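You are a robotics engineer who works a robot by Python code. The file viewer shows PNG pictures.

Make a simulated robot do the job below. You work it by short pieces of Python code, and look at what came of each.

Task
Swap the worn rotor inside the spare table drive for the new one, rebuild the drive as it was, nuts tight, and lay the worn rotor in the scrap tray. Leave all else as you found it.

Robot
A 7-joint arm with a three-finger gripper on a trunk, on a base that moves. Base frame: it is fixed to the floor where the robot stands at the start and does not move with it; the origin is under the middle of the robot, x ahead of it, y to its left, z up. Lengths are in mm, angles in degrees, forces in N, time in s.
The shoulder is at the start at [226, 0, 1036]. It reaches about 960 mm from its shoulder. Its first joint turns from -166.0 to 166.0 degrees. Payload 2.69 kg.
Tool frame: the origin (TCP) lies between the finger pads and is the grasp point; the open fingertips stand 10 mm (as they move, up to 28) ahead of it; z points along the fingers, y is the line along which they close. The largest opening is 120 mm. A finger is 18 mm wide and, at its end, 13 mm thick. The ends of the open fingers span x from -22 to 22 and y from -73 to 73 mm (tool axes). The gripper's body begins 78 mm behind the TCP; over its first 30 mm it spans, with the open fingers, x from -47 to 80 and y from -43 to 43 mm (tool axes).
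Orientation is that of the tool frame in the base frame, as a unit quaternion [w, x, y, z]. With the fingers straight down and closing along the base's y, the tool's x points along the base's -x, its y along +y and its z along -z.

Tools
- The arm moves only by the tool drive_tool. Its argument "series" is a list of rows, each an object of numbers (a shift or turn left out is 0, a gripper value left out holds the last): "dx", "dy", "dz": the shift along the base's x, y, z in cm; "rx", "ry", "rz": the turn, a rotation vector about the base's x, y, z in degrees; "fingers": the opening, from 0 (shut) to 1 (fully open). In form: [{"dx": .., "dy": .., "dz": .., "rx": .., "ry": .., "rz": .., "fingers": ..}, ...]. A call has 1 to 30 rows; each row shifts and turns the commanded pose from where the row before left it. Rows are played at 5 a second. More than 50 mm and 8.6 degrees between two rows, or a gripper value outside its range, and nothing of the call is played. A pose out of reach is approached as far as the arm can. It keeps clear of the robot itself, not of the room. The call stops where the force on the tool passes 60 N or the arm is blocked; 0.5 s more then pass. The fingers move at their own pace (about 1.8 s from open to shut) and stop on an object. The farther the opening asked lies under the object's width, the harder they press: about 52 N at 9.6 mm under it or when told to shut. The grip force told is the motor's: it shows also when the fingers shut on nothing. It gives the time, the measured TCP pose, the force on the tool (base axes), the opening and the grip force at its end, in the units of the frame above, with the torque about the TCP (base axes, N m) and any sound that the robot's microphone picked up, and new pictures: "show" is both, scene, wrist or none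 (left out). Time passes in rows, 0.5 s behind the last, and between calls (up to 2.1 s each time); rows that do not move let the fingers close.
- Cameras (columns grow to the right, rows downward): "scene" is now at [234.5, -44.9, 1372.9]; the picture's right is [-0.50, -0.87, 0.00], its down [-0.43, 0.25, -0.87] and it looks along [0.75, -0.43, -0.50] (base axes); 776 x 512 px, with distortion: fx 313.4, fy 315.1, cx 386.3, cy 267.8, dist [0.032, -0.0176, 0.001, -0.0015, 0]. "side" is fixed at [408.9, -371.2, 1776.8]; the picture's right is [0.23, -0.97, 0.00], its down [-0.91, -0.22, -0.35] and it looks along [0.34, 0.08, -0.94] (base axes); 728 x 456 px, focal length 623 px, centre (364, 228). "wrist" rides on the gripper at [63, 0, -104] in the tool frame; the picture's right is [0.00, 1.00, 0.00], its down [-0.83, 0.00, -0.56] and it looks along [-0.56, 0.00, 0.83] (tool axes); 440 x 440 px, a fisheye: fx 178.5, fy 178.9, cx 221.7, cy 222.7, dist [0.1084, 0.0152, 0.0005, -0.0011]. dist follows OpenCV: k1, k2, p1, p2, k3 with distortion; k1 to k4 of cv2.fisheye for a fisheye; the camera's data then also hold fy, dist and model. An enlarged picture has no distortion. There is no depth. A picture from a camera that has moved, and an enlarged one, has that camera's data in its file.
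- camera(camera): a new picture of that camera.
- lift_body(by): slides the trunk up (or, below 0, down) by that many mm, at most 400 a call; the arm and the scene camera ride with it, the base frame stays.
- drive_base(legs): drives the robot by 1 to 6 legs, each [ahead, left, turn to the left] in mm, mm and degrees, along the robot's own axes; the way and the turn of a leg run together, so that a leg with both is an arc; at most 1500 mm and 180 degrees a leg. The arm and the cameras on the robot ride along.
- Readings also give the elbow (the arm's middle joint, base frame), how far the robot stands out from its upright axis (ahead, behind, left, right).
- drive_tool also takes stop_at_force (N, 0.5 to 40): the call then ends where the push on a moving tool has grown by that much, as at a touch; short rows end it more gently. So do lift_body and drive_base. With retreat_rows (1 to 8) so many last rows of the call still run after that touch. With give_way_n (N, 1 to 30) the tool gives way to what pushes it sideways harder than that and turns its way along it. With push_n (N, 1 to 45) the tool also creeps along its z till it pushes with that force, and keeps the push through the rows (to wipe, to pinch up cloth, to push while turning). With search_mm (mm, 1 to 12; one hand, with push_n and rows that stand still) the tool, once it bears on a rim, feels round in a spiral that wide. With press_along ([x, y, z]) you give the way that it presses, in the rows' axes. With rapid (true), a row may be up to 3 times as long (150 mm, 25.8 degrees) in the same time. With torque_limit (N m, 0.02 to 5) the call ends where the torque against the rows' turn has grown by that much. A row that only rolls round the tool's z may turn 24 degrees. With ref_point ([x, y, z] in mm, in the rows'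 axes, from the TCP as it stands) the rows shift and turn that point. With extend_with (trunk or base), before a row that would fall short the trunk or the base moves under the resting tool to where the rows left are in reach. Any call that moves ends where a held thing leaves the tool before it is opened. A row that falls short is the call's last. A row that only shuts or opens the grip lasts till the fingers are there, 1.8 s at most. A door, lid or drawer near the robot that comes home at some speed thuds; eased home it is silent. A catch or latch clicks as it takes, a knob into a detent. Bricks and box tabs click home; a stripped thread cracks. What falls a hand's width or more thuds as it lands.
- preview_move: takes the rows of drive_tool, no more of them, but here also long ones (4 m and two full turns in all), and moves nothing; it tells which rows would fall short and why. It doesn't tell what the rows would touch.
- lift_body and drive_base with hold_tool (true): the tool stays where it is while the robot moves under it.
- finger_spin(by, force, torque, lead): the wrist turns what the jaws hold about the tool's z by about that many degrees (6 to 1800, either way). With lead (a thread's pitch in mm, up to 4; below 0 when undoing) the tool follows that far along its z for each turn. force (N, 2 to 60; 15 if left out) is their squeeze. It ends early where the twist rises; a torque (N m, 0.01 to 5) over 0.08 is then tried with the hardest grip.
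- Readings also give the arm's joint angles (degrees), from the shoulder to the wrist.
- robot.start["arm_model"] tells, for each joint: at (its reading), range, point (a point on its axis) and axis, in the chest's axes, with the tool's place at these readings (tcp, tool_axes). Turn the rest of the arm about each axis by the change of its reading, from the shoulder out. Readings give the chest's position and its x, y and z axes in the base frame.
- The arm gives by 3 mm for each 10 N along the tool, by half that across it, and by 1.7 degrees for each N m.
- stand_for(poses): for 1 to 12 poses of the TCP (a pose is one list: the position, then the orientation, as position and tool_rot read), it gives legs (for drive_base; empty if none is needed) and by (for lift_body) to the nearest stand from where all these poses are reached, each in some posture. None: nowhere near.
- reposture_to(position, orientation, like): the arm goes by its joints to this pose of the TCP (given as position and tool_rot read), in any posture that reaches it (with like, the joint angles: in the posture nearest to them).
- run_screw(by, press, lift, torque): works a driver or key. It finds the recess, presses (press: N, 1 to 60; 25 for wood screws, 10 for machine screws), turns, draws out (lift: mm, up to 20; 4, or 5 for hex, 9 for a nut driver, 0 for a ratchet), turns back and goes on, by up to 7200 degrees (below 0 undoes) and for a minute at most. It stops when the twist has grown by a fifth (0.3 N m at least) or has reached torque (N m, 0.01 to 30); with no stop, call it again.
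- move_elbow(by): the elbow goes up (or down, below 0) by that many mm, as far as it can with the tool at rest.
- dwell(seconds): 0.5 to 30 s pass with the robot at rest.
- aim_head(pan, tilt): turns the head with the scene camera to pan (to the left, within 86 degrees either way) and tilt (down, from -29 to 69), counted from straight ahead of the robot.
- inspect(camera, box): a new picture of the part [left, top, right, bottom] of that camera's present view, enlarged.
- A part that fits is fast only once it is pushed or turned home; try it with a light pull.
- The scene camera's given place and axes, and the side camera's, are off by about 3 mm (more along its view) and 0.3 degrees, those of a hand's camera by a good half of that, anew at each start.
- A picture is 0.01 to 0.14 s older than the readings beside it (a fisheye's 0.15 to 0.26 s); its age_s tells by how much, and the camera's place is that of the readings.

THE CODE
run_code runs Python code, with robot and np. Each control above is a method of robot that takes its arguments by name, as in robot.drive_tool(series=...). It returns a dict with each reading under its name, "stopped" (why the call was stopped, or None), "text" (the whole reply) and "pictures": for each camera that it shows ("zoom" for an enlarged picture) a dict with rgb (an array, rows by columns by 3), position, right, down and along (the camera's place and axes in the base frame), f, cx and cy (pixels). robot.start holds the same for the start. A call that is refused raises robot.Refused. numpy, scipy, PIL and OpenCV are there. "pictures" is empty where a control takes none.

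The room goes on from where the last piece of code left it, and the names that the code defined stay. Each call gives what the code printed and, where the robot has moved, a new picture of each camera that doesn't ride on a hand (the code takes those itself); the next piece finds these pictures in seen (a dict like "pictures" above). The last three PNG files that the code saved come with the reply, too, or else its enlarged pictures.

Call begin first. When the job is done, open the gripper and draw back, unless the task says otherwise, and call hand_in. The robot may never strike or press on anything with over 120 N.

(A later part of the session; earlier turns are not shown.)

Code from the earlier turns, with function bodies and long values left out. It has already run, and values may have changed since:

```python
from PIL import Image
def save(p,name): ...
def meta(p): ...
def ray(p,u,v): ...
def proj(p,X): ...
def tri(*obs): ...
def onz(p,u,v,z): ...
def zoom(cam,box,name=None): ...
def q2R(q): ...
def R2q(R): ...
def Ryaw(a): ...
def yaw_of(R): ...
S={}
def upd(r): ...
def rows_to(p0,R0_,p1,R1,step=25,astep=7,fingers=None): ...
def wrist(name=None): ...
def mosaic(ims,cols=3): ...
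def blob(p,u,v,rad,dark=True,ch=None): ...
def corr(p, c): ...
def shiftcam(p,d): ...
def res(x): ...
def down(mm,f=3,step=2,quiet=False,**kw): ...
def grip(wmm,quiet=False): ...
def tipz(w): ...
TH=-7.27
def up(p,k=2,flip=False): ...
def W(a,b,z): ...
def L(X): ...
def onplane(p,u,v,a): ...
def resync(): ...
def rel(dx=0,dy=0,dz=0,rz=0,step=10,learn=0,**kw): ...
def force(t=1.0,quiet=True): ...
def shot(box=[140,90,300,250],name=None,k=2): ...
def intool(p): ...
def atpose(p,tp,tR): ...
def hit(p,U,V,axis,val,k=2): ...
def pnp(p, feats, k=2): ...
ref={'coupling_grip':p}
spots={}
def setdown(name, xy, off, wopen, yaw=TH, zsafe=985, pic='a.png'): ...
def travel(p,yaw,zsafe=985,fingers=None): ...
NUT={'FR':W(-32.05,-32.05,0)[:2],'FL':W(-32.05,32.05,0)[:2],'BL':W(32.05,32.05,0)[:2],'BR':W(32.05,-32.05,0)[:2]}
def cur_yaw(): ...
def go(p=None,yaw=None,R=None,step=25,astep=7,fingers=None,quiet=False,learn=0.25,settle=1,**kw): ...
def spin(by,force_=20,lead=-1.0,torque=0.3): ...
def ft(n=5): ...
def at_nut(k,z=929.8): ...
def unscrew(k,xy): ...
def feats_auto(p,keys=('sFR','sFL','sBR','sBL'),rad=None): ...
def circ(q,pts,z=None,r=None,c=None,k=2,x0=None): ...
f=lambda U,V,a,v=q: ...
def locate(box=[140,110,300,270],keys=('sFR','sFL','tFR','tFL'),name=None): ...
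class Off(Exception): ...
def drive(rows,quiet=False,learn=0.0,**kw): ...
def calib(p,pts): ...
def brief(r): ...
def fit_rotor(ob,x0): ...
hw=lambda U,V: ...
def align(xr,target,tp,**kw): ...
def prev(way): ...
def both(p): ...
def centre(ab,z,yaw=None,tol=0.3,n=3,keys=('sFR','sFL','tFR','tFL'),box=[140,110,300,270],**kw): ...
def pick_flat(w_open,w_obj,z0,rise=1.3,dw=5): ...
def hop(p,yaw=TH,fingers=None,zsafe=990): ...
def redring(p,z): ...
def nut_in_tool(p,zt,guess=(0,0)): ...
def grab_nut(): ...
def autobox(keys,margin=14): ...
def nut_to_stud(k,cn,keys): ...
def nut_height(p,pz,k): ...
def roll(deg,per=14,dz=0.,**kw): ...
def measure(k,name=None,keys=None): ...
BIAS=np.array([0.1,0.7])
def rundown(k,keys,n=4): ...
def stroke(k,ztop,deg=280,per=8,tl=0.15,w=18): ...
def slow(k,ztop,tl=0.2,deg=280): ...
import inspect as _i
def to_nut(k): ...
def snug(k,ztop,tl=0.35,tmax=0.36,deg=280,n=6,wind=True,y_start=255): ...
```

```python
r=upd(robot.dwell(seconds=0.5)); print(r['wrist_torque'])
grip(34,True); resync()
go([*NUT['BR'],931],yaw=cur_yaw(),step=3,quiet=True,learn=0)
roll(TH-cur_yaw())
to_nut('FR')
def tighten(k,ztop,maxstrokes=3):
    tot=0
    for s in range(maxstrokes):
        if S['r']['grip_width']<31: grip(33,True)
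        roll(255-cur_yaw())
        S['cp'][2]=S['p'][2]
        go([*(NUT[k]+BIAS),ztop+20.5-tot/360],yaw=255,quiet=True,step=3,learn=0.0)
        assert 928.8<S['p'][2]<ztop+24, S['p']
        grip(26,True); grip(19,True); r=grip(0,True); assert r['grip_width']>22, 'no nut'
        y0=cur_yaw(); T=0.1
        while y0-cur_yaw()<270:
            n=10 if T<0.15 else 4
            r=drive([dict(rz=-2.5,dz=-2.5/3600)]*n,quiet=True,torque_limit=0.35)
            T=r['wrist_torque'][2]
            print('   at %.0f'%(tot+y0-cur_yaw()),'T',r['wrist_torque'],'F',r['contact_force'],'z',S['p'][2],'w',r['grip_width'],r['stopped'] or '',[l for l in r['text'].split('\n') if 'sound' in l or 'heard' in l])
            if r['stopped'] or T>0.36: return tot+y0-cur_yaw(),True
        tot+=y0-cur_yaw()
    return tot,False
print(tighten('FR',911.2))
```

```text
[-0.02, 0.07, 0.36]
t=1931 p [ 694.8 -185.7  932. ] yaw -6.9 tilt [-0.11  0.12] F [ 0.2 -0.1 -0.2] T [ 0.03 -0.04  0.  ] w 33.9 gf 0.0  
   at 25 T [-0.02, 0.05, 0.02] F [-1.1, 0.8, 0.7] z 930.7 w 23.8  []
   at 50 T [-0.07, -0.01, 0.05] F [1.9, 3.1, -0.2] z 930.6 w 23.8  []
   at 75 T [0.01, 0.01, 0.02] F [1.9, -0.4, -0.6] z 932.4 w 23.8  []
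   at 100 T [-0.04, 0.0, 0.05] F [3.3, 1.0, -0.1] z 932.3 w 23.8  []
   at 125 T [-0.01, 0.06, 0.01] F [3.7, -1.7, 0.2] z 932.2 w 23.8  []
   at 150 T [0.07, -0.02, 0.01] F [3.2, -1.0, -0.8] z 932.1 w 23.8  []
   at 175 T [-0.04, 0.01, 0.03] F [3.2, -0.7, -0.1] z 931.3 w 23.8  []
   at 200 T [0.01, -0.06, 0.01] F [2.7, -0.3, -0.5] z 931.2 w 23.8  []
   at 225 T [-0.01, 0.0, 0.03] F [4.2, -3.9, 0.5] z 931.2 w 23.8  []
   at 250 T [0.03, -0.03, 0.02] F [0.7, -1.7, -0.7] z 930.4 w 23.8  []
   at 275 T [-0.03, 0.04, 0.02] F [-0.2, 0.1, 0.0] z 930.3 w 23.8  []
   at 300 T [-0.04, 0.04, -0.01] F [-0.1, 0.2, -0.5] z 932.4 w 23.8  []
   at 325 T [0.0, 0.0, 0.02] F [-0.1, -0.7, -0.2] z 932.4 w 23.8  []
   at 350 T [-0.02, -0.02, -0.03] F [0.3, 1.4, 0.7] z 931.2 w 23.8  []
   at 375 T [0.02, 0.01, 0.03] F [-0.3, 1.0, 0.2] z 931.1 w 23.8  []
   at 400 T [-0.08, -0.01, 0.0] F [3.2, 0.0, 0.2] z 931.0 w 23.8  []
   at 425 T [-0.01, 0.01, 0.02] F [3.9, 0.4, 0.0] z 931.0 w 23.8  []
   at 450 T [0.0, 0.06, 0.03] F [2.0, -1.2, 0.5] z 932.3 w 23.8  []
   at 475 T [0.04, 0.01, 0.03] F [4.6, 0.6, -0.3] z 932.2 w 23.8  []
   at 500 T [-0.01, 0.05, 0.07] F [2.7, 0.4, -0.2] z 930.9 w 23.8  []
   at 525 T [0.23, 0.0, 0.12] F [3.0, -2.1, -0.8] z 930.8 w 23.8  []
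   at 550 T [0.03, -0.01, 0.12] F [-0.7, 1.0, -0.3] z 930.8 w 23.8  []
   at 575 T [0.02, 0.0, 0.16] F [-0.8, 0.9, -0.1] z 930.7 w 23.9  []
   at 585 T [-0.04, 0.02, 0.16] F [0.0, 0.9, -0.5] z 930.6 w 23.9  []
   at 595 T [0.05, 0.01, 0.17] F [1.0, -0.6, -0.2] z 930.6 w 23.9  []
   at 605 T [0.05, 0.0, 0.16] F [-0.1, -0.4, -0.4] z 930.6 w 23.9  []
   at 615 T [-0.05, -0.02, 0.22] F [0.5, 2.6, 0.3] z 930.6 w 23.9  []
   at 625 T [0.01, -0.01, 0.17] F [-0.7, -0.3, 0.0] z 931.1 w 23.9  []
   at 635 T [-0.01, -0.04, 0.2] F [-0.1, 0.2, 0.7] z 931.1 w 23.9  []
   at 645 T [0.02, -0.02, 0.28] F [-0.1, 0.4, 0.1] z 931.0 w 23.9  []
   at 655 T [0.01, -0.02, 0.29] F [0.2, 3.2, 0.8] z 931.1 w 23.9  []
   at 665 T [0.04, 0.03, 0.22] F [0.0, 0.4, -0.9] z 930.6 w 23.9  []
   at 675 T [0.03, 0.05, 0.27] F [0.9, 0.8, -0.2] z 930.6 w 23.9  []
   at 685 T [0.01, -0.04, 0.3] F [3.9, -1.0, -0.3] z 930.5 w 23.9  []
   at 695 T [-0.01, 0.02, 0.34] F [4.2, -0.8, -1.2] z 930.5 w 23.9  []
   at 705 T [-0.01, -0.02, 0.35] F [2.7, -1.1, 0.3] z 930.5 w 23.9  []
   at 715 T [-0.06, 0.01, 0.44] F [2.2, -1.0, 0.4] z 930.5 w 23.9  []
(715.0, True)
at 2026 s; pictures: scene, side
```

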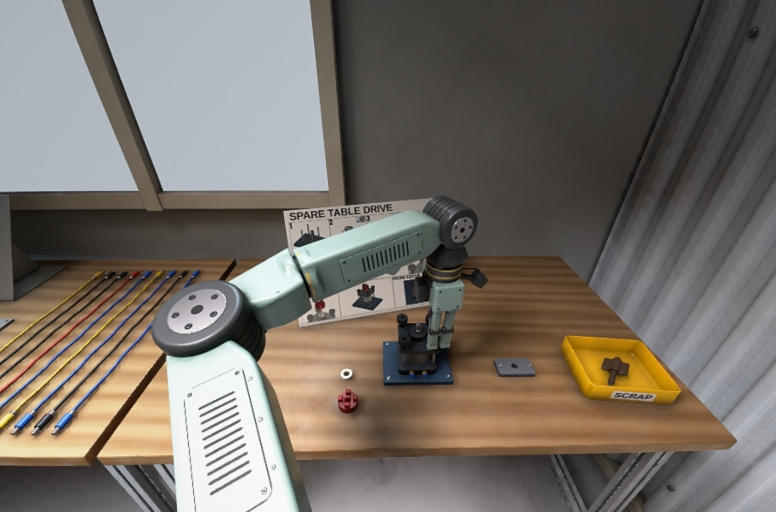

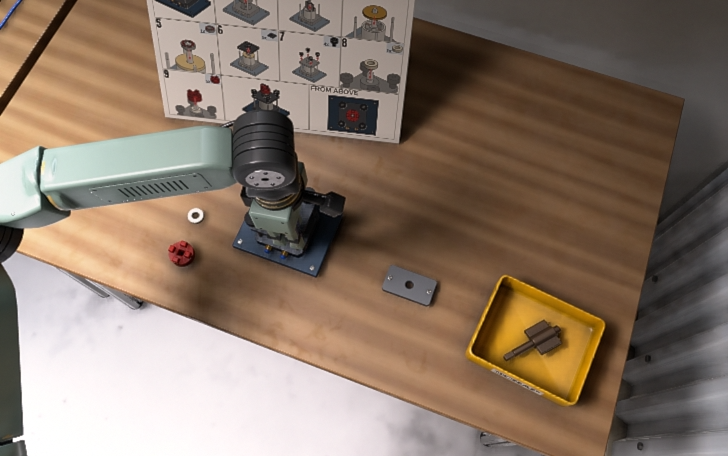

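```python
def leave_nut(k):
    r=upd(robot.dwell(seconds=0.5)); print('rest torque',r['wrist_torque'])
    grip(34,True); resync()
    go([*NUT[k],931],yaw=cur_yaw(),step=3,quiet=True,learn=0)
    roll(TH-cur_yaw())
leave_nut('FR')
print(measure('FR','a.png',keys=('sFR','sFL')))
to_nut('BL')
shot([165,150,275,260],'b.png')
print(tighten('BL',911.2))
```

```text
rest torque [-0.05, -0.01, 0.41]
seen [-32.79 -33.1  930.41] err 0.09 read [-32.59 -32.58 931.7 ] cmd [-32.19 -32.18 931.17] [(132, 369), (711, 372)]
nut top 909.6 (score 1.32)
909.6111111111119
t=2038 p [ 767.6 -130.7  929.8] yaw -7.2 tilt [0.12 0.11] F [0.2 0.5 0.8] T [ 0.    0.04 -0.03] w 33.3 gf 0.0  
   at 25 T [0.0, -0.01, 0.0] F [-0.4, 0.5, 0.6] z 931.2 w 24.4  []
   at 50 T [-0.04, -0.06, 0.03] F [-3.6, 3.7, 0.0] z 931.2 w 24.4  []
   at 75 T [0.02, 0.03, -0.01] F [-0.5, 0.3, -0.3] z 931.8 w 24.4  []
   at 100 T [-0.04, -0.02, 0.06] F [-0.7, 2.4, 0.6] z 931.7 w 24.4  []
   at 125 T [-0.03, 0.01, 0.03] F [-0.2, 2.3, -0.2] z 931.6 w 24.4  []
   at 150 T [-0.02, 0.27, 0.02] F [0.8, 2.9, 0.8] z 931.0 w 24.4  []
   at 175 T [-0.01, 0.02, 0.01] F [2.9, 2.6, 0.7] z 931.0 w 24.1  []
   at 200 T [-0.03, 0.1, 0.05] F [2.9, 2.2, 0.5] z 930.9 w 24.1  []
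   at 225 T [0.14, 0.02, 0.09] F [3.2, 0.8, -0.1] z 931.1 w 24.1  []
   at 250 T [0.25, -0.07, 0.1] F [3.8, 0.2, -0.4] z 931.1 w 24.1  []
   at 275 T [0.06, -0.04, 0.14] F [-1.0, -0.1, -0.7] z 931.1 w 24.1  []
   at 300 T [-0.02, 0.02, 0.21] F [-0.8, 2.7, 0.4] z 929.9 w 24.4  []
   at 310 T [-0.06, -0.04, 0.19] F [-0.8, 3.5, 0.0] z 929.9 w 24.4  []
   at 320 T [-0.03, 0.01, 0.25] F [1.2, 3.7, 0.2] z 929.9 w 24.4  []
   at 330 T [-0.08, 0.0, 0.2] F [-0.8, 3.8, 0.4] z 929.9 w 24.4  []
   at 340 T [0.0, -0.05, 0.25] F [-0.4, 4.1, -0.7] z 929.9 w 24.4  []
   at 350 T [-0.09, -0.05, 0.25] F [-0.6, 2.8, -0.2] z 929.9 w 24.4  []
   at 360 T [0.03, -0.05, 0.29] F [-0.8, 2.4, 1.1] z 929.8 w 24.4  []
   at 370 T [0.01, -0.02, 0.33] F [-0.6, 3.4, -0.2] z 929.8 w 24.4  []
   at 380 T [-0.06, 0.04, 0.31] F [0.2, 1.2, -0.4] z 929.8 w 24.4  []
   at 390 T [-0.01, -0.01, 0.33] F [-0.7, 2.2, -0.7] z 929.8 w 24.4  []
   at 400 T [0.0, 0.0, 0.27] F [-0.3, 3.8, 0.0] z 929.7 w 24.4  []
   at 410 T [0.0, -0.01, 0.36] F [0.0, 2.6, 0.0] z 929.7 w 24.4  []
   at 420 T [0.04, 0.0, 0.37] F [0.1, 3.0, -0.2] z 929.7 w 24.4  []
(420.0, True)
at 2097 s; pictures: scene, side, a.png, b.png
```

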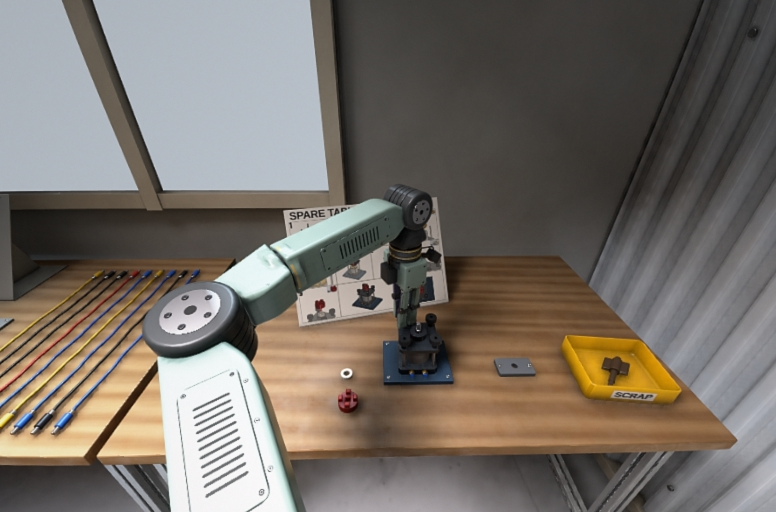

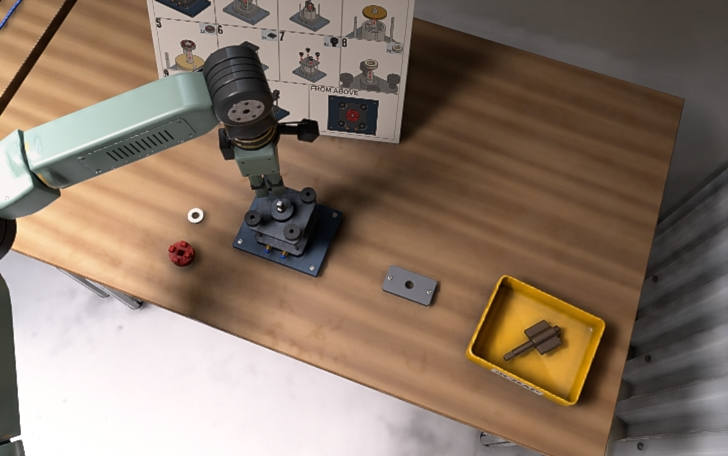

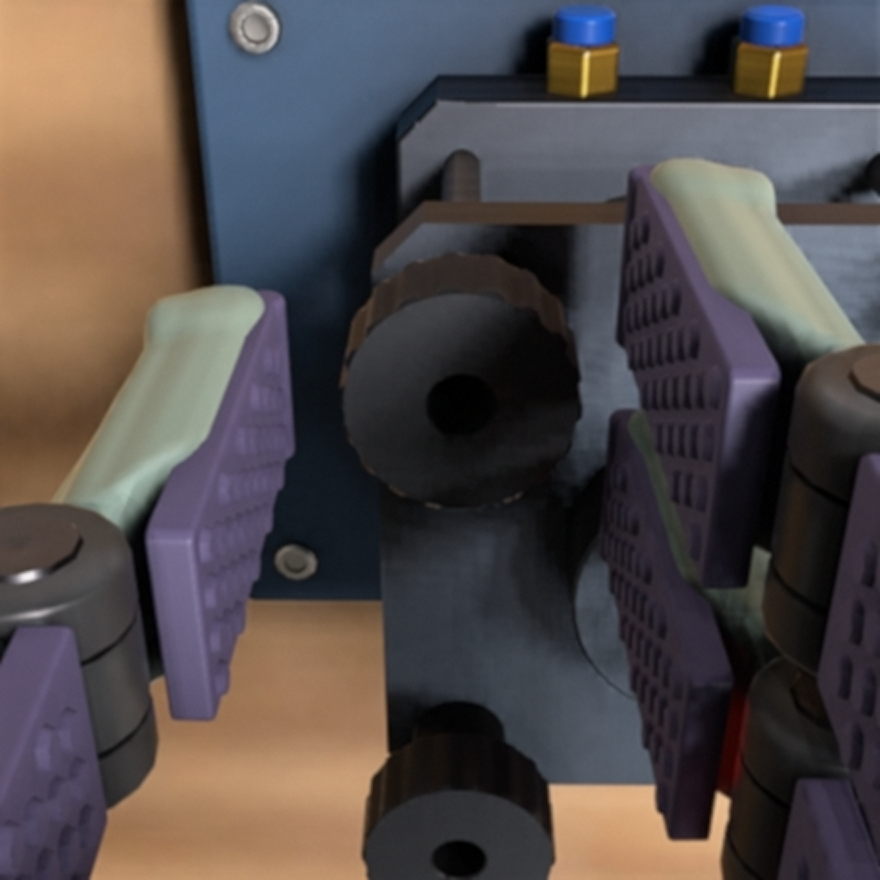

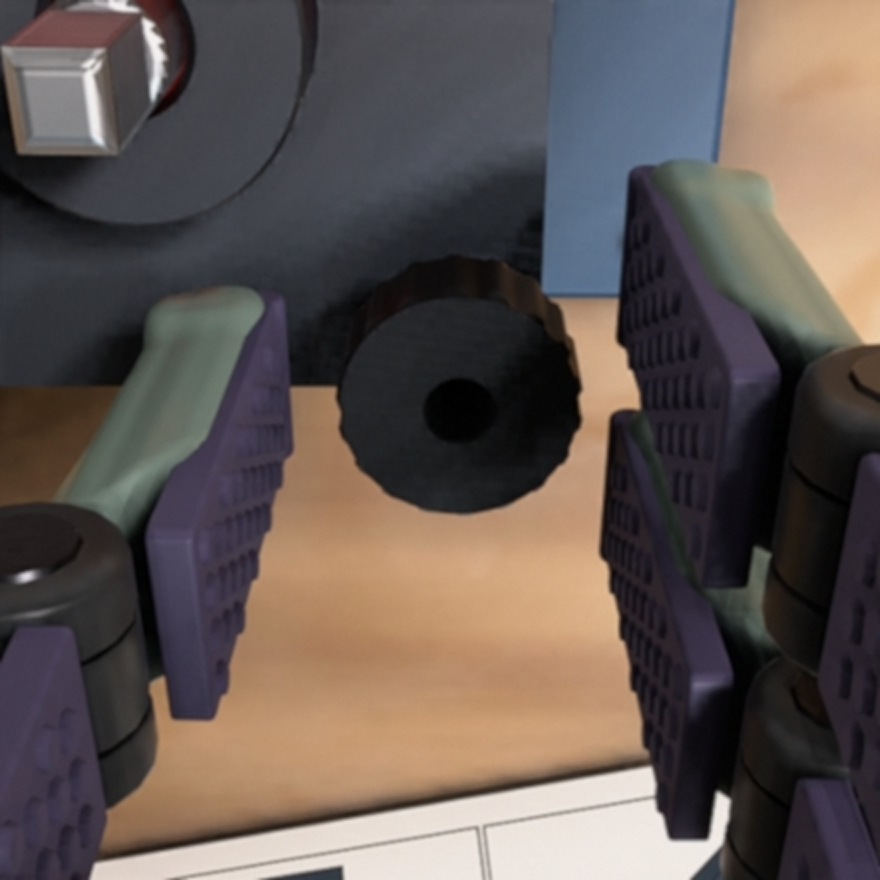

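```python
def recheck(k,ztop=909.8,tgt=0.33,y_start=80,maxdeg=100):
    roll(y_start-cur_yaw())
    S['cp'][2]=S['p'][2]
    go([*(NUT[k]+BIAS),ztop+20.7],yaw=y_start,quiet=True,step=3,learn=0.0)
    assert 928.4<S['p'][2]<ztop+24, S['p']
    grip(26,True); grip(19,True); r=grip(0,True); assert r['grip_width']>22, 'no nut'
    y0=cur_yaw(); last=0
    while y0-cur_yaw()<maxdeg:
        r=drive([dict(rz=-2.5,dz=-2.5/3600)]*3,quiet=True,torque_limit=0.45)
        T=r['wrist_torque'][2]
        extra=[l for l in r['text'].split('\n') if l.split(':')[0] not in ('time','position','tool_rot','contact_force','wrist_torque','grip_width','grasp_force','joint angles','elbow',"joints allow a turn about the tool's z of",'trunk travel left (down, up)','robot x, y, heading','stands out','chest position','chest axes','head pan, tilt','stops so far')]
        print('   at %.0f'%(y0-cur_yaw()),'T',r['wrist_torque'],'F',r['contact_force'],'z',S['p'][2],'w',r['grip_width'],extra)
        if r['stopped'] or (T+last)/2>=tgt or T>0.43: return y0-cur_yaw(),True
        last=T
    return y0-cur_yaw(),False
leave_nut('BL')
shot([165,150,275,260],'a.png')
to_nut('FL')
print(recheck('FL'))
```

```text
rest torque [0.01, -0.04, 0.14]
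t=2108 p [ 704.4 -123.2  931.1] yaw -7.2 tilt [-0.12 -0.11] F [-0.8 -0.1 -0.6] T [-0.01  0.   -0.03] w 34.0 gf 0.0  
t=2116 p [ 704.6 -123.   929.7] yaw 74.3 tilt [-0.05  0.25] F [0.4 0.2 0.2] T [ 0.03  0.01 -0.02] w 23.8 gf 49.6 STOP:stopped in row 3: the torque grew by the amount asked; the commanded p 
   at 6 T [0.03, 0.01, -0.02] F [0.4, 0.2, 0.2] z 929.7 w 23.8 ['stopped in row 3: the torque grew by the amount asked; the commanded pose is now the measured one']
(5.687479135591772, True)
at 2116 s; pictures: scene, side, a.png
```

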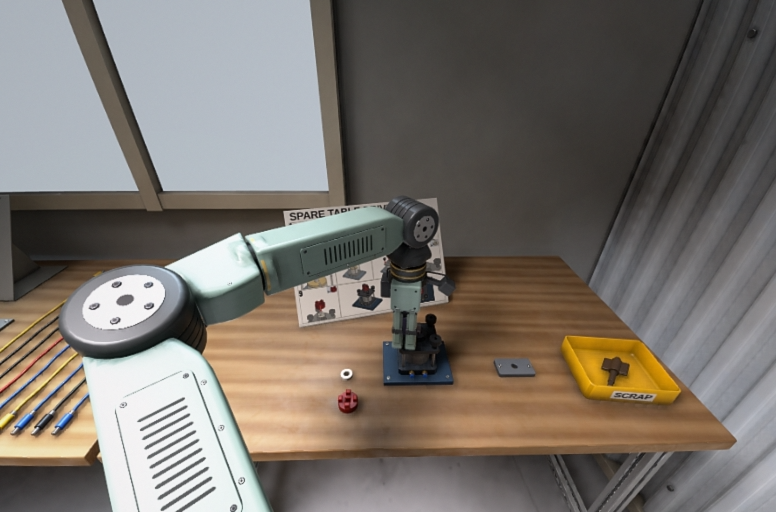

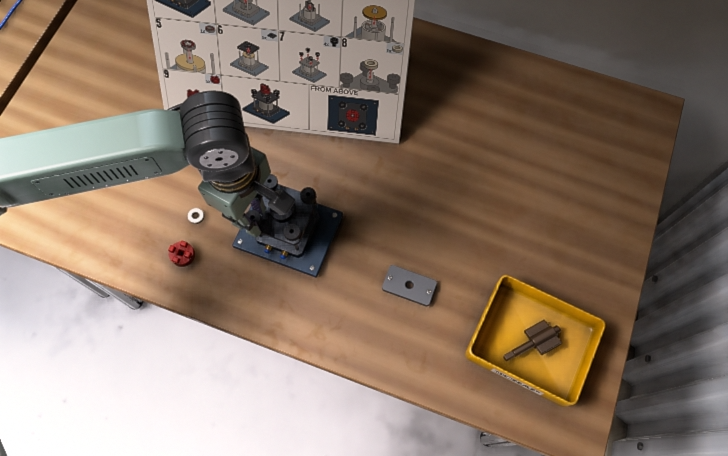

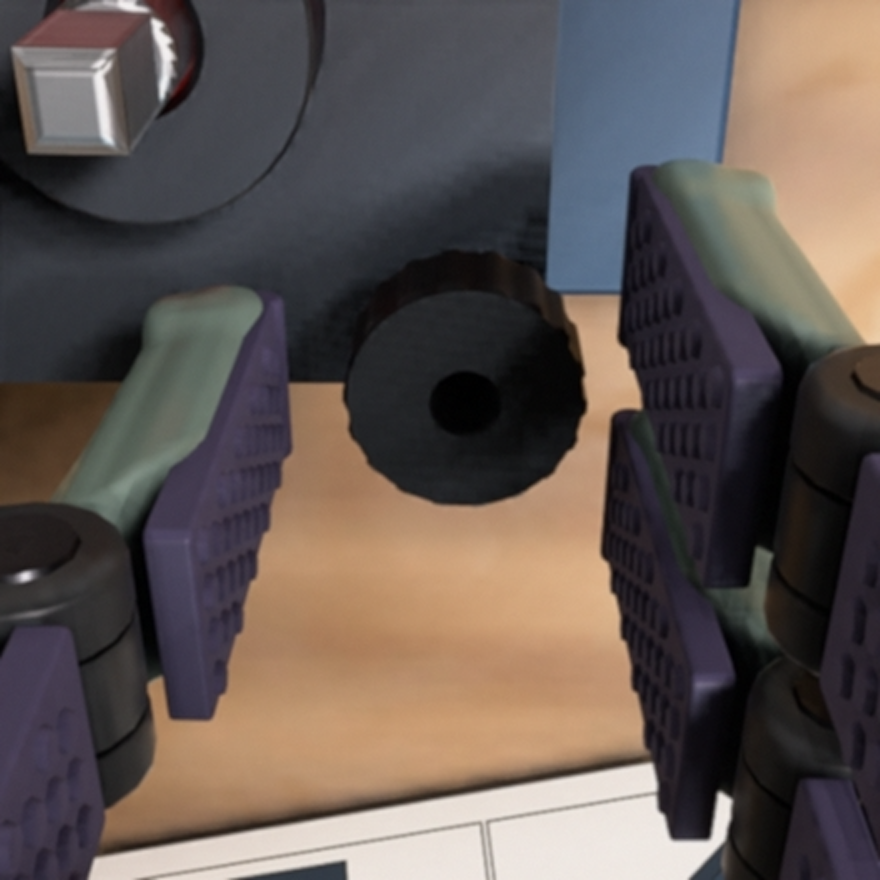

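```python
leave_nut('FL')
to_nut('BR'); print('BR',recheck('BR',tgt=0.42)); leave_nut('BR')
to_nut('FR'); print('FR',recheck('FR',tgt=0.42)); leave_nut('FR')
to_nut('BL'); print('BL',recheck('BL',tgt=0.42))
for i in range(3):
    r=upd(robot.dwell(seconds=1)); print(r['wrist_torque'])
```

```text
rest torque [0.01, 0.01, -0.06]
t=2127 p [ 759.1 -194.2  930.7] yaw -7.2 tilt [ 0.33 -0.25] F [-0.2 -0.3 -0.3] T [-0.02 -0.03  0.01] w 33.8 gf 0.0  
   at 7 T [0.0, 0.02, 0.28] F [3.0, 1.2, -0.5] z 931.3 w 24.0 []
   at 15 T [0.0, -0.16, 0.38] F [2.1, 2.4, 0.1] z 931.2 w 24.0 []
   at 22 T [-0.1, -0.12, 0.5] F [1.1, -1.0, 0.7] z 931.2 w 24.3 []
BR (22.499999999999986, True)
rest torque [-0.04, -0.11, 0.4]
t=2145 p [ 694.1 -187.3  931.4] yaw -7.2 tilt [-0.11  0.01] F [0.  0.8 0.5] T [-0.03 -0.01  0.01] w 33.7 gf 0.2  
   at 7 T [0.07, -0.02, 0.25] F [4.2, 1.6, 0.6] z 930.2 w 24.0 []
   at 15 T [0.01, -0.04, 0.41] F [3.8, 0.4, -0.2] z 930.3 w 24.0 []
   at 22 T [0.03, -0.08, 0.48] F [2.9, 0.5, -0.2] z 930.5 w 24.3 []
FR (22.499999999999986, True)
rest torque [0.01, -0.09, 0.47]
t=2164 p [ 768.1 -131.6  931.7] yaw -7.3 tilt [ 0.21 -0.24] F [-0.1  0.4 -0.3] T [ 0.03 -0.02 -0.03] w 33.7 gf 0.0  
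t=2172 p [ 767.6 -130.2  929.8] yaw 74.8 tilt [-0.07  0.09] F [-0.8  0.7  0.2] T [ 0.02  0.05 -0.11] w 24.3 gf 50.1 STOP:stopped in row 3: the torque grew by the amount asked; the commanded p 
   at 5 T [0.02, 0.05, -0.11] F [-0.8, 0.7, 0.2] z 929.8 w 24.3 ['stopped in row 3: the torque grew by the amount asked; the commanded pose is now the measured one']
BL (5.205414587558494, True)
[-0.01, -0.03, 0.0]
[0.0, 0.01, -0.04]
[-0.04, 0.05, 0.02]
at 2175 s; pictures: scene, side
```

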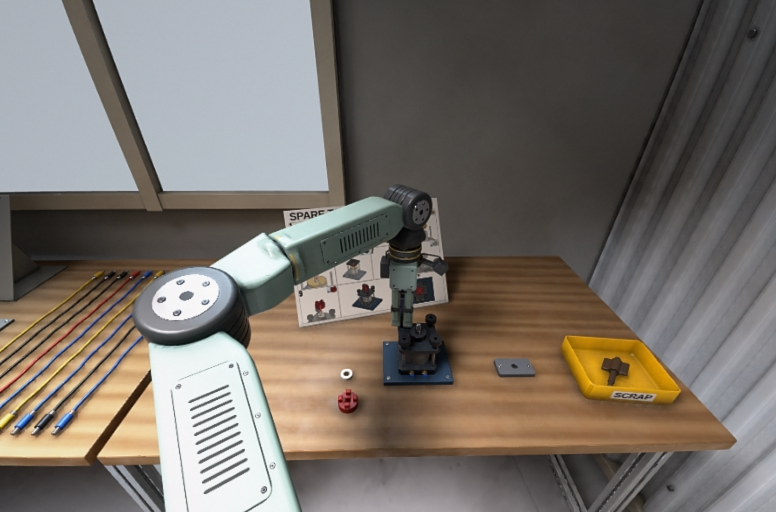

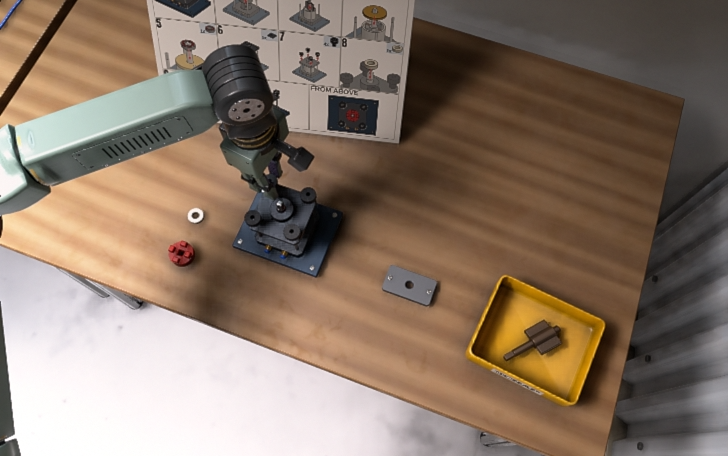

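```python
leave_nut('BL')
resync()
go([S['cp'][0],S['cp'][1],960],step=5,quiet=True,learn=0,stop_at_force=6)
print(spots['spacer'],spots['coupling'])
sp=np.array(spots['spacer']['p'])
hop([sp[0],sp[1],850],yaw=TH,fingers=34/120)
p=shot([165,150,275,260],'a.png')
print({k:type(v) for k,v in ref.items()})
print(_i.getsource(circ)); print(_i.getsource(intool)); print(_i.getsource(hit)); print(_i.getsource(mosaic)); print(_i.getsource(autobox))
Image.fromarray(up(ref['spacer_grip'])).save('b.png')
Image.fromarray(up(ref['spacer_lift'])).save('c.png')
```

```text
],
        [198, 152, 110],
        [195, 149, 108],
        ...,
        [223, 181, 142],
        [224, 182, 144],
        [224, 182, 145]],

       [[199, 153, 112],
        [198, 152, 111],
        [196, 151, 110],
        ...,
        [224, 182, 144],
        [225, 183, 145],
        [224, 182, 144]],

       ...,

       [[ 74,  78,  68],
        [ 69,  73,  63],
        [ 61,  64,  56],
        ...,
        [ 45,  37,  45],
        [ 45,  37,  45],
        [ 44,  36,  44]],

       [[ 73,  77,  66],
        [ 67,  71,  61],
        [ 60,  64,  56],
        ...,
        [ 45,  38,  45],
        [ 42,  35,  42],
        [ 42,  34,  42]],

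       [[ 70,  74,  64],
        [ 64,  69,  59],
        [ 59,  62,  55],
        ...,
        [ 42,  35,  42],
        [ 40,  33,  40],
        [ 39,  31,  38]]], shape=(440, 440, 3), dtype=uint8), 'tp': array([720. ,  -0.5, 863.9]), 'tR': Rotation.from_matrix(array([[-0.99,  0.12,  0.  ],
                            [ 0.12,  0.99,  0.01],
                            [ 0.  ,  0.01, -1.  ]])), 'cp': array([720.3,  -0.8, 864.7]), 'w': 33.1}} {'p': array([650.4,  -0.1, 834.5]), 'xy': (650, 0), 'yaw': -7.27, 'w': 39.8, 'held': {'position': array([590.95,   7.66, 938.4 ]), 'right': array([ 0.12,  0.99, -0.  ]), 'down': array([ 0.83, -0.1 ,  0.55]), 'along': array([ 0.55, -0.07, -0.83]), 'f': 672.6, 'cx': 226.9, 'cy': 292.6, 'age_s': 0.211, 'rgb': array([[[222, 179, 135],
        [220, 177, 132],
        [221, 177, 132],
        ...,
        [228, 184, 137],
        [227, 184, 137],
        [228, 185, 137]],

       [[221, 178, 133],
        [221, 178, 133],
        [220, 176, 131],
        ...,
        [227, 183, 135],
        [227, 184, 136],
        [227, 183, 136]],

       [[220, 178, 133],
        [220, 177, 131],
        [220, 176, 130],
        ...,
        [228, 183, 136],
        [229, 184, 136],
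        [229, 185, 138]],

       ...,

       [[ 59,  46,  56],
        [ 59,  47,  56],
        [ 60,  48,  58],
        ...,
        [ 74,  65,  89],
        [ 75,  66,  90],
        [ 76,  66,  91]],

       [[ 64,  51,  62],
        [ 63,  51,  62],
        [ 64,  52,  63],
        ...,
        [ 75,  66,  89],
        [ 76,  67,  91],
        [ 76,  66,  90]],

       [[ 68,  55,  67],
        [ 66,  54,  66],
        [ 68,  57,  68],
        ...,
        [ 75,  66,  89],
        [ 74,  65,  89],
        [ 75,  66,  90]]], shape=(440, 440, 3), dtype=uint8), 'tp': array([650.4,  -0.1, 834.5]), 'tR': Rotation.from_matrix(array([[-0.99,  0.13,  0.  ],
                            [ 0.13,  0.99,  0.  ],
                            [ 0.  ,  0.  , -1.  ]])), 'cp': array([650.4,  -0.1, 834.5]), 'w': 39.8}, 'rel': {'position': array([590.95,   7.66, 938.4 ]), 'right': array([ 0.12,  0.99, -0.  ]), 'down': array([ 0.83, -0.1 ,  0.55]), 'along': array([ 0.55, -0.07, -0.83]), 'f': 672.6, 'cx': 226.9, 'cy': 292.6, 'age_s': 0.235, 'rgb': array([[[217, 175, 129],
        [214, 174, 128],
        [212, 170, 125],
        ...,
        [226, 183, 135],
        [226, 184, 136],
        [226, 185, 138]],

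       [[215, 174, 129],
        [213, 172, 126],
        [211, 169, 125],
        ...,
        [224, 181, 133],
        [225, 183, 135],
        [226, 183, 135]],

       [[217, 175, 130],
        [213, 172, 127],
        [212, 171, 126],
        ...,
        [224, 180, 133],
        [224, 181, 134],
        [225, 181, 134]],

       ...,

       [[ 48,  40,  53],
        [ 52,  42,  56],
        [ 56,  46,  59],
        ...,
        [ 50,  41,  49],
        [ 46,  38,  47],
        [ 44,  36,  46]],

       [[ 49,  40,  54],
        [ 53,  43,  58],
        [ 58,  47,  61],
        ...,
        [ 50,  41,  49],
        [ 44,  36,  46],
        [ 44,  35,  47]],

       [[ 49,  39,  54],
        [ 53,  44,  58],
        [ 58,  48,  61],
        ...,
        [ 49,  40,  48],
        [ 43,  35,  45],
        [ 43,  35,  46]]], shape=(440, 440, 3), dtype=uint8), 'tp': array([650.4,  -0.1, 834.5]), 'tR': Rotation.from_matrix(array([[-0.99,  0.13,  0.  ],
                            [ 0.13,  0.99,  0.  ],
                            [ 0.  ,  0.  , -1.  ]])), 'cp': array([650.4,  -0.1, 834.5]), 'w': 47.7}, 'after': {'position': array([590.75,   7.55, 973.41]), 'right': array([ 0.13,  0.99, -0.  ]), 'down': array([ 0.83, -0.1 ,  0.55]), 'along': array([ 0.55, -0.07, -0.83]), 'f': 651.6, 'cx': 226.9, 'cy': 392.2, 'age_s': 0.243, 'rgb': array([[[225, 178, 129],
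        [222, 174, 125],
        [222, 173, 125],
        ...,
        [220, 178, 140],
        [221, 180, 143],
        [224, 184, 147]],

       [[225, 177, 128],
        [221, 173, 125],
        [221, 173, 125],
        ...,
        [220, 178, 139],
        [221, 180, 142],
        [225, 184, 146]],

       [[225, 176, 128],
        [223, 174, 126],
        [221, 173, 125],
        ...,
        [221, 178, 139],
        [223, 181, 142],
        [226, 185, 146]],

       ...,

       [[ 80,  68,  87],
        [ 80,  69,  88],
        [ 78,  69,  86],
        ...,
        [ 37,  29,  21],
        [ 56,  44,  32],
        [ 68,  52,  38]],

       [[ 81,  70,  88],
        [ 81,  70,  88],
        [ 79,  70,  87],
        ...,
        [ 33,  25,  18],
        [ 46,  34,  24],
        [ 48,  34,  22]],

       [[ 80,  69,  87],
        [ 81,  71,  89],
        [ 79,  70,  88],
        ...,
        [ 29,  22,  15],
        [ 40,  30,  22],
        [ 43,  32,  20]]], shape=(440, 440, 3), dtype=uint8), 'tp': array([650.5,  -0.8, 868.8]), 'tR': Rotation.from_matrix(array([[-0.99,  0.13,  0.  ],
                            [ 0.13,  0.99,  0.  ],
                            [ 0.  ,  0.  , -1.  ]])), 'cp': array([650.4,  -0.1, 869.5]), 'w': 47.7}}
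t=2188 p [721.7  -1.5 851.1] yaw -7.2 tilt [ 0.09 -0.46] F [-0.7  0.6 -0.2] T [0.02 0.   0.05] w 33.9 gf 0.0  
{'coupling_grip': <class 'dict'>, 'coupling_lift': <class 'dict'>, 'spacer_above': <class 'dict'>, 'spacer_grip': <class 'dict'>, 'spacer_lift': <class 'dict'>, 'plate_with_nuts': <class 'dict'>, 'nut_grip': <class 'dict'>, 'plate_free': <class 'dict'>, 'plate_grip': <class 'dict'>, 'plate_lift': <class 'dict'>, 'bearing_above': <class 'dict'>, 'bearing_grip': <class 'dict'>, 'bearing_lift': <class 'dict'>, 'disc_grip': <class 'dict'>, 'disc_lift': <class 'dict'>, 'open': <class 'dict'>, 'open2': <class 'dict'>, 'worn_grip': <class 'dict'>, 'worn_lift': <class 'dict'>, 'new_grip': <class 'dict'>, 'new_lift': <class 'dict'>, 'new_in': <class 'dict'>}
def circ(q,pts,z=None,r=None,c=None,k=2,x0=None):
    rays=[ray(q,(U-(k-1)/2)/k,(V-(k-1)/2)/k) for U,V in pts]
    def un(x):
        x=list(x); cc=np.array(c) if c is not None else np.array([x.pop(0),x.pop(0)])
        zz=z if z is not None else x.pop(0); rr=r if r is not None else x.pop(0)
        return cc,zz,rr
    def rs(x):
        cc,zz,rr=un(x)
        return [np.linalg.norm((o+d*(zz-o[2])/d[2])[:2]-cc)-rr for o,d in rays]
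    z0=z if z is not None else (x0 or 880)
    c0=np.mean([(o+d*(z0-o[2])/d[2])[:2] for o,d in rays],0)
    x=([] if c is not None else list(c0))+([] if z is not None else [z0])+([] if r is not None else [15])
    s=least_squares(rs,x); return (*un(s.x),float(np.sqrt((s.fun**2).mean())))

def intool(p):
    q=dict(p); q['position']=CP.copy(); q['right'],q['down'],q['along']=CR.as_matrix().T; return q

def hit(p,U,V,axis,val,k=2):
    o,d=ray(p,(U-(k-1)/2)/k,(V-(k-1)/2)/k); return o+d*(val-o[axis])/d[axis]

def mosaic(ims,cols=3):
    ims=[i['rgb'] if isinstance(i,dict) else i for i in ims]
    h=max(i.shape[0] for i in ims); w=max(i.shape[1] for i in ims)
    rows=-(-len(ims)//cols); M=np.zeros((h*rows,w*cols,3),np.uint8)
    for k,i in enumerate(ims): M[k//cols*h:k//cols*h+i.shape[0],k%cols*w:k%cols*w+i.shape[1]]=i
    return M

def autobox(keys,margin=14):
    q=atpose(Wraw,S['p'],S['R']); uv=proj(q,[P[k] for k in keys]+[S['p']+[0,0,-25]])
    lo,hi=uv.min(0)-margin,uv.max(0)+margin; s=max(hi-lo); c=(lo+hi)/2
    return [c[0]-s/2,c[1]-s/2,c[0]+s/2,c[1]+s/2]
at 2189 s; pictures: scene, side, a.png, b.png, c.png
```

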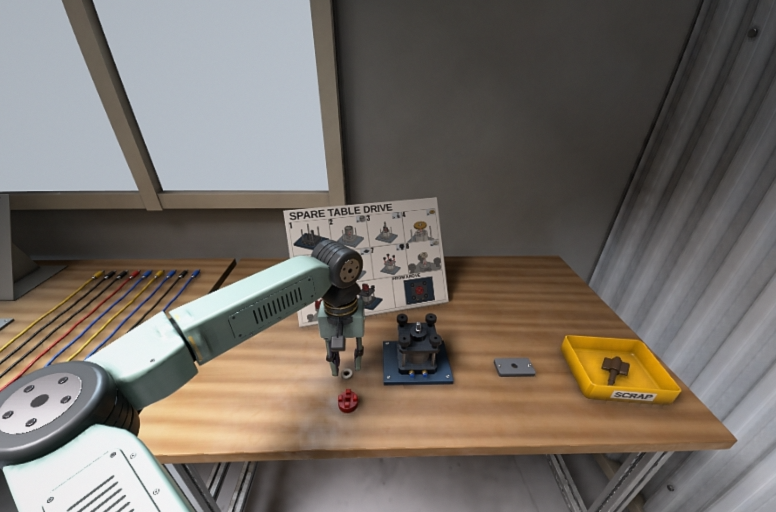

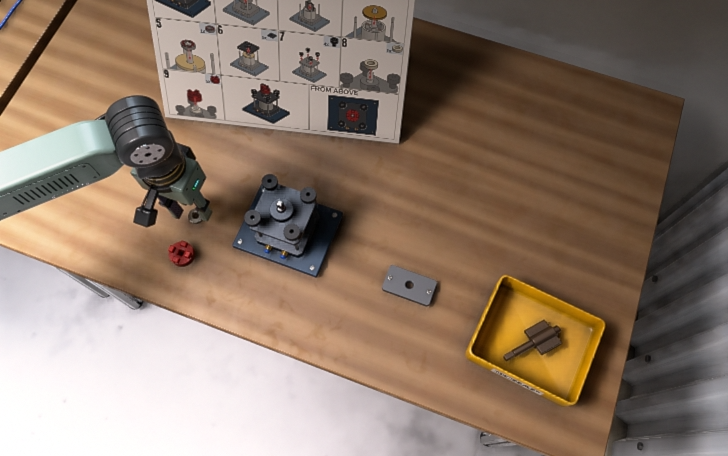

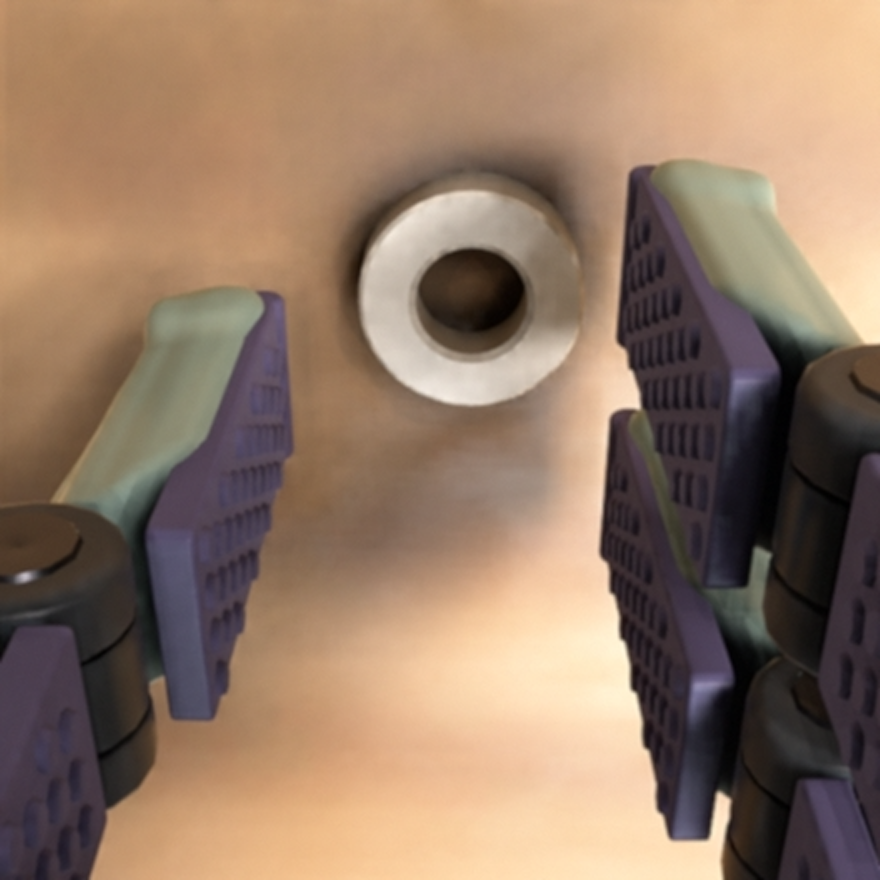

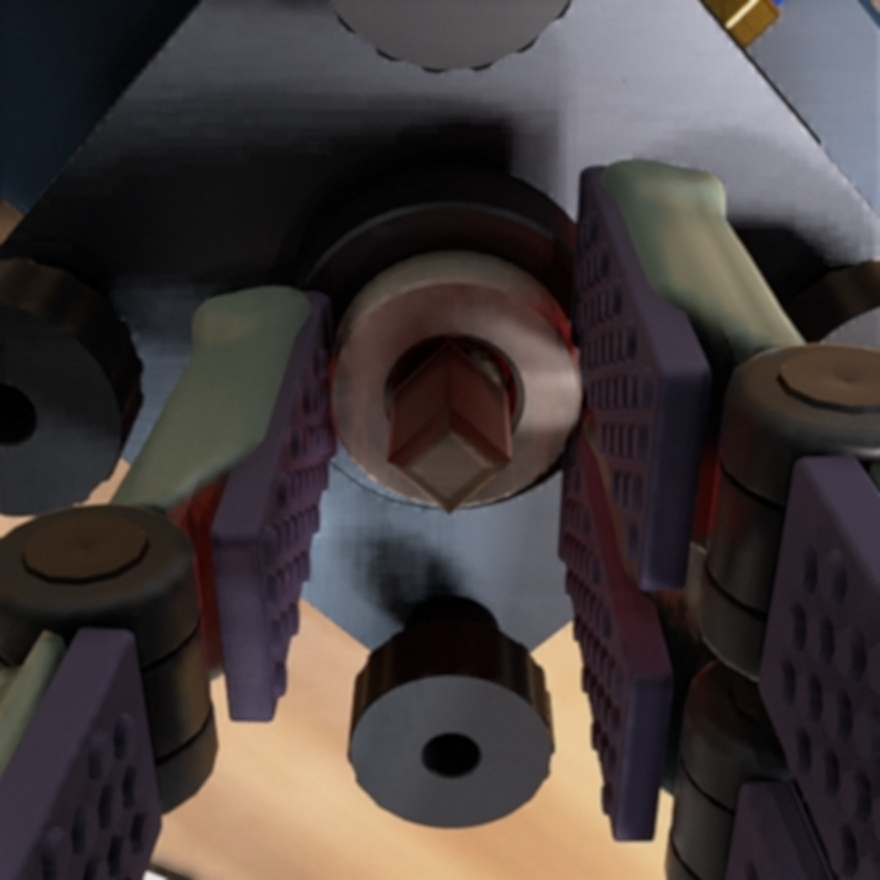

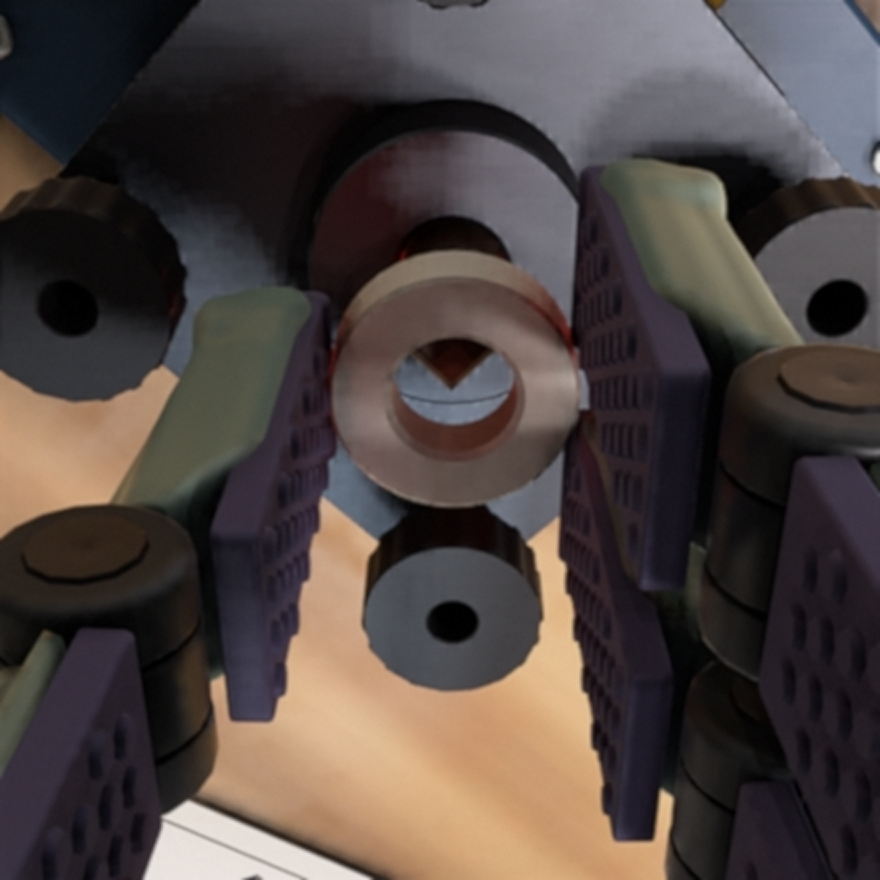

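```python
q=intool(p)
pts=[(360,298),(471,190),(581,298),(471,405),(392,222),(550,222),(393,374),(549,374)]
c,z,r_,e=circ(q,pts,z=p['tp'][2]-808); print(c,z,r_,e)
c2=circ(q,pts,r=13,x0=42); print(c2)
d=p['tR'].apply([c[0]-0.0,c[1]-0.25,0]); print(d)
rel(d[0],d[1],0,quiet=True)
go([S['cp'][0],S['cp'][1],838],step=3,learn=0,stop_at_force=3)
p=shot([165,150,275,260],'a.png')
```

```text
[1.4 2.2] 43.299999999999955 12.916586421575001 0.11569553453014286
(array([1.02, 2.21]), np.float64(44.24038319179488), 13, 0.11643800616799667)
[-1.14  2.11 -0.02]
t=2191 p [719.1   0.7 839.8] yaw -7.2 tilt [ 0.09 -0.46] F [-0.5  0.4  0.2] T [ 0.01  0.01 -0.01] w 33.9 gf 0.0
at 2191 s; pictures: scene, side, a.png
```

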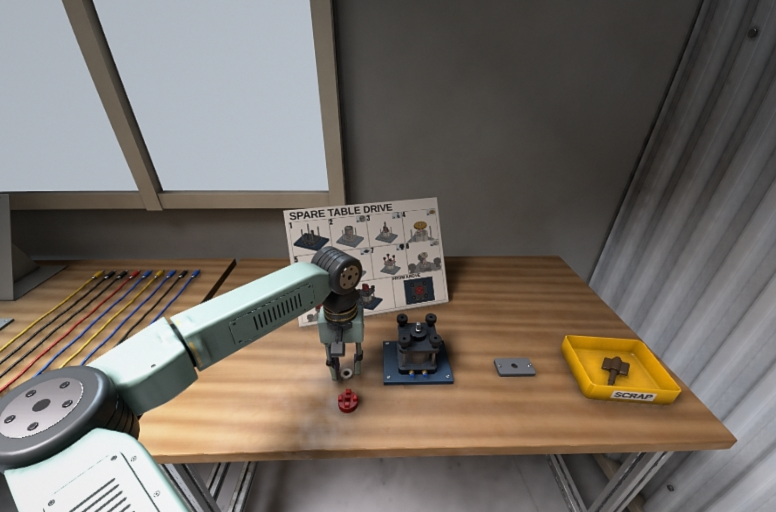

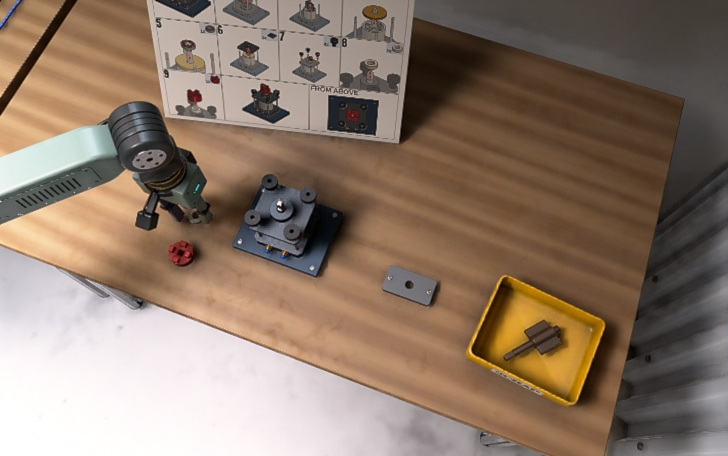

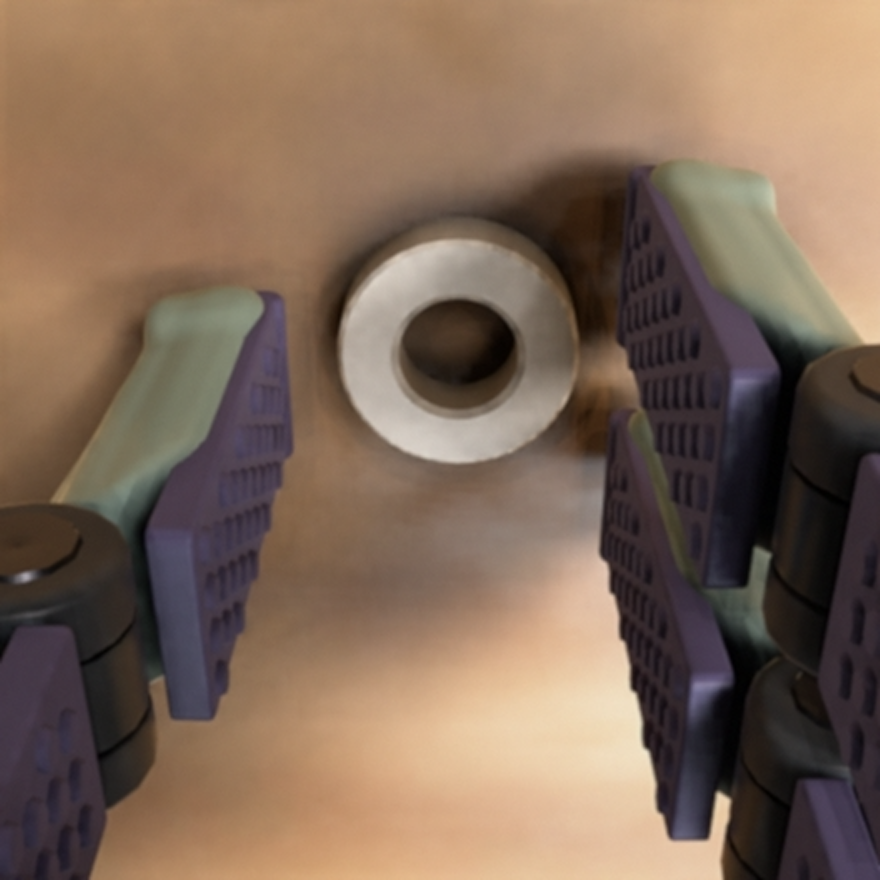

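```python
q=intool(p)
pts=[(339,352),(458,238),(579,352),(458,463),(374,272),(542,272),(375,431),(542,431)]
print(circ(q,pts,r=12.95,x0=32))
r=pick_flat(33,25.2,828.4,rise=0.8,dw=4.2)
p1=shot([165,150,275,260],'a.png')
rel(dz=25,step=4)
p2=shot([165,150,275,260],'b.png')
```

```text
(array([0.45, 0.76]), np.float64(30.316676381172968), 12.95, 0.0754235879445775)
t=2196 p [720.5  -0.5 827.3] yaw -7.2 tilt [ 0.09 -0.46] F [-0.6 -0.3  0.3] T [-0.02 -0.01 -0.01] w 33.9 gf 0.0 STOP:stopped in row 12: the force on the tool changed by as much as was ask 
t=2197 p [719.9   0.9 829.6] yaw -7.2 tilt [ 0.09 -0.46] F [0.14 0.64 0.17] T [ 0.03  0.   -0.01] w 33.9 gf 0.2  
t=2200 p [719.8   0.9 829.6] yaw -7.2 tilt [ 0.09 -0.46] F [ 0.13 -0.21 -0.16] T [0.01 0.01 0.  ] w 25.2 gf 18.6  
t=2202 p [719.1   0.1 855.3] yaw -7.2 tilt [ 0.09 -0.46] F [-0.1  0.2 -0.7] T [-0.03  0.02  0.  ] w 25.2 gf 19.0
at 2202 s; pictures: scene, side, a.png, b.png
```

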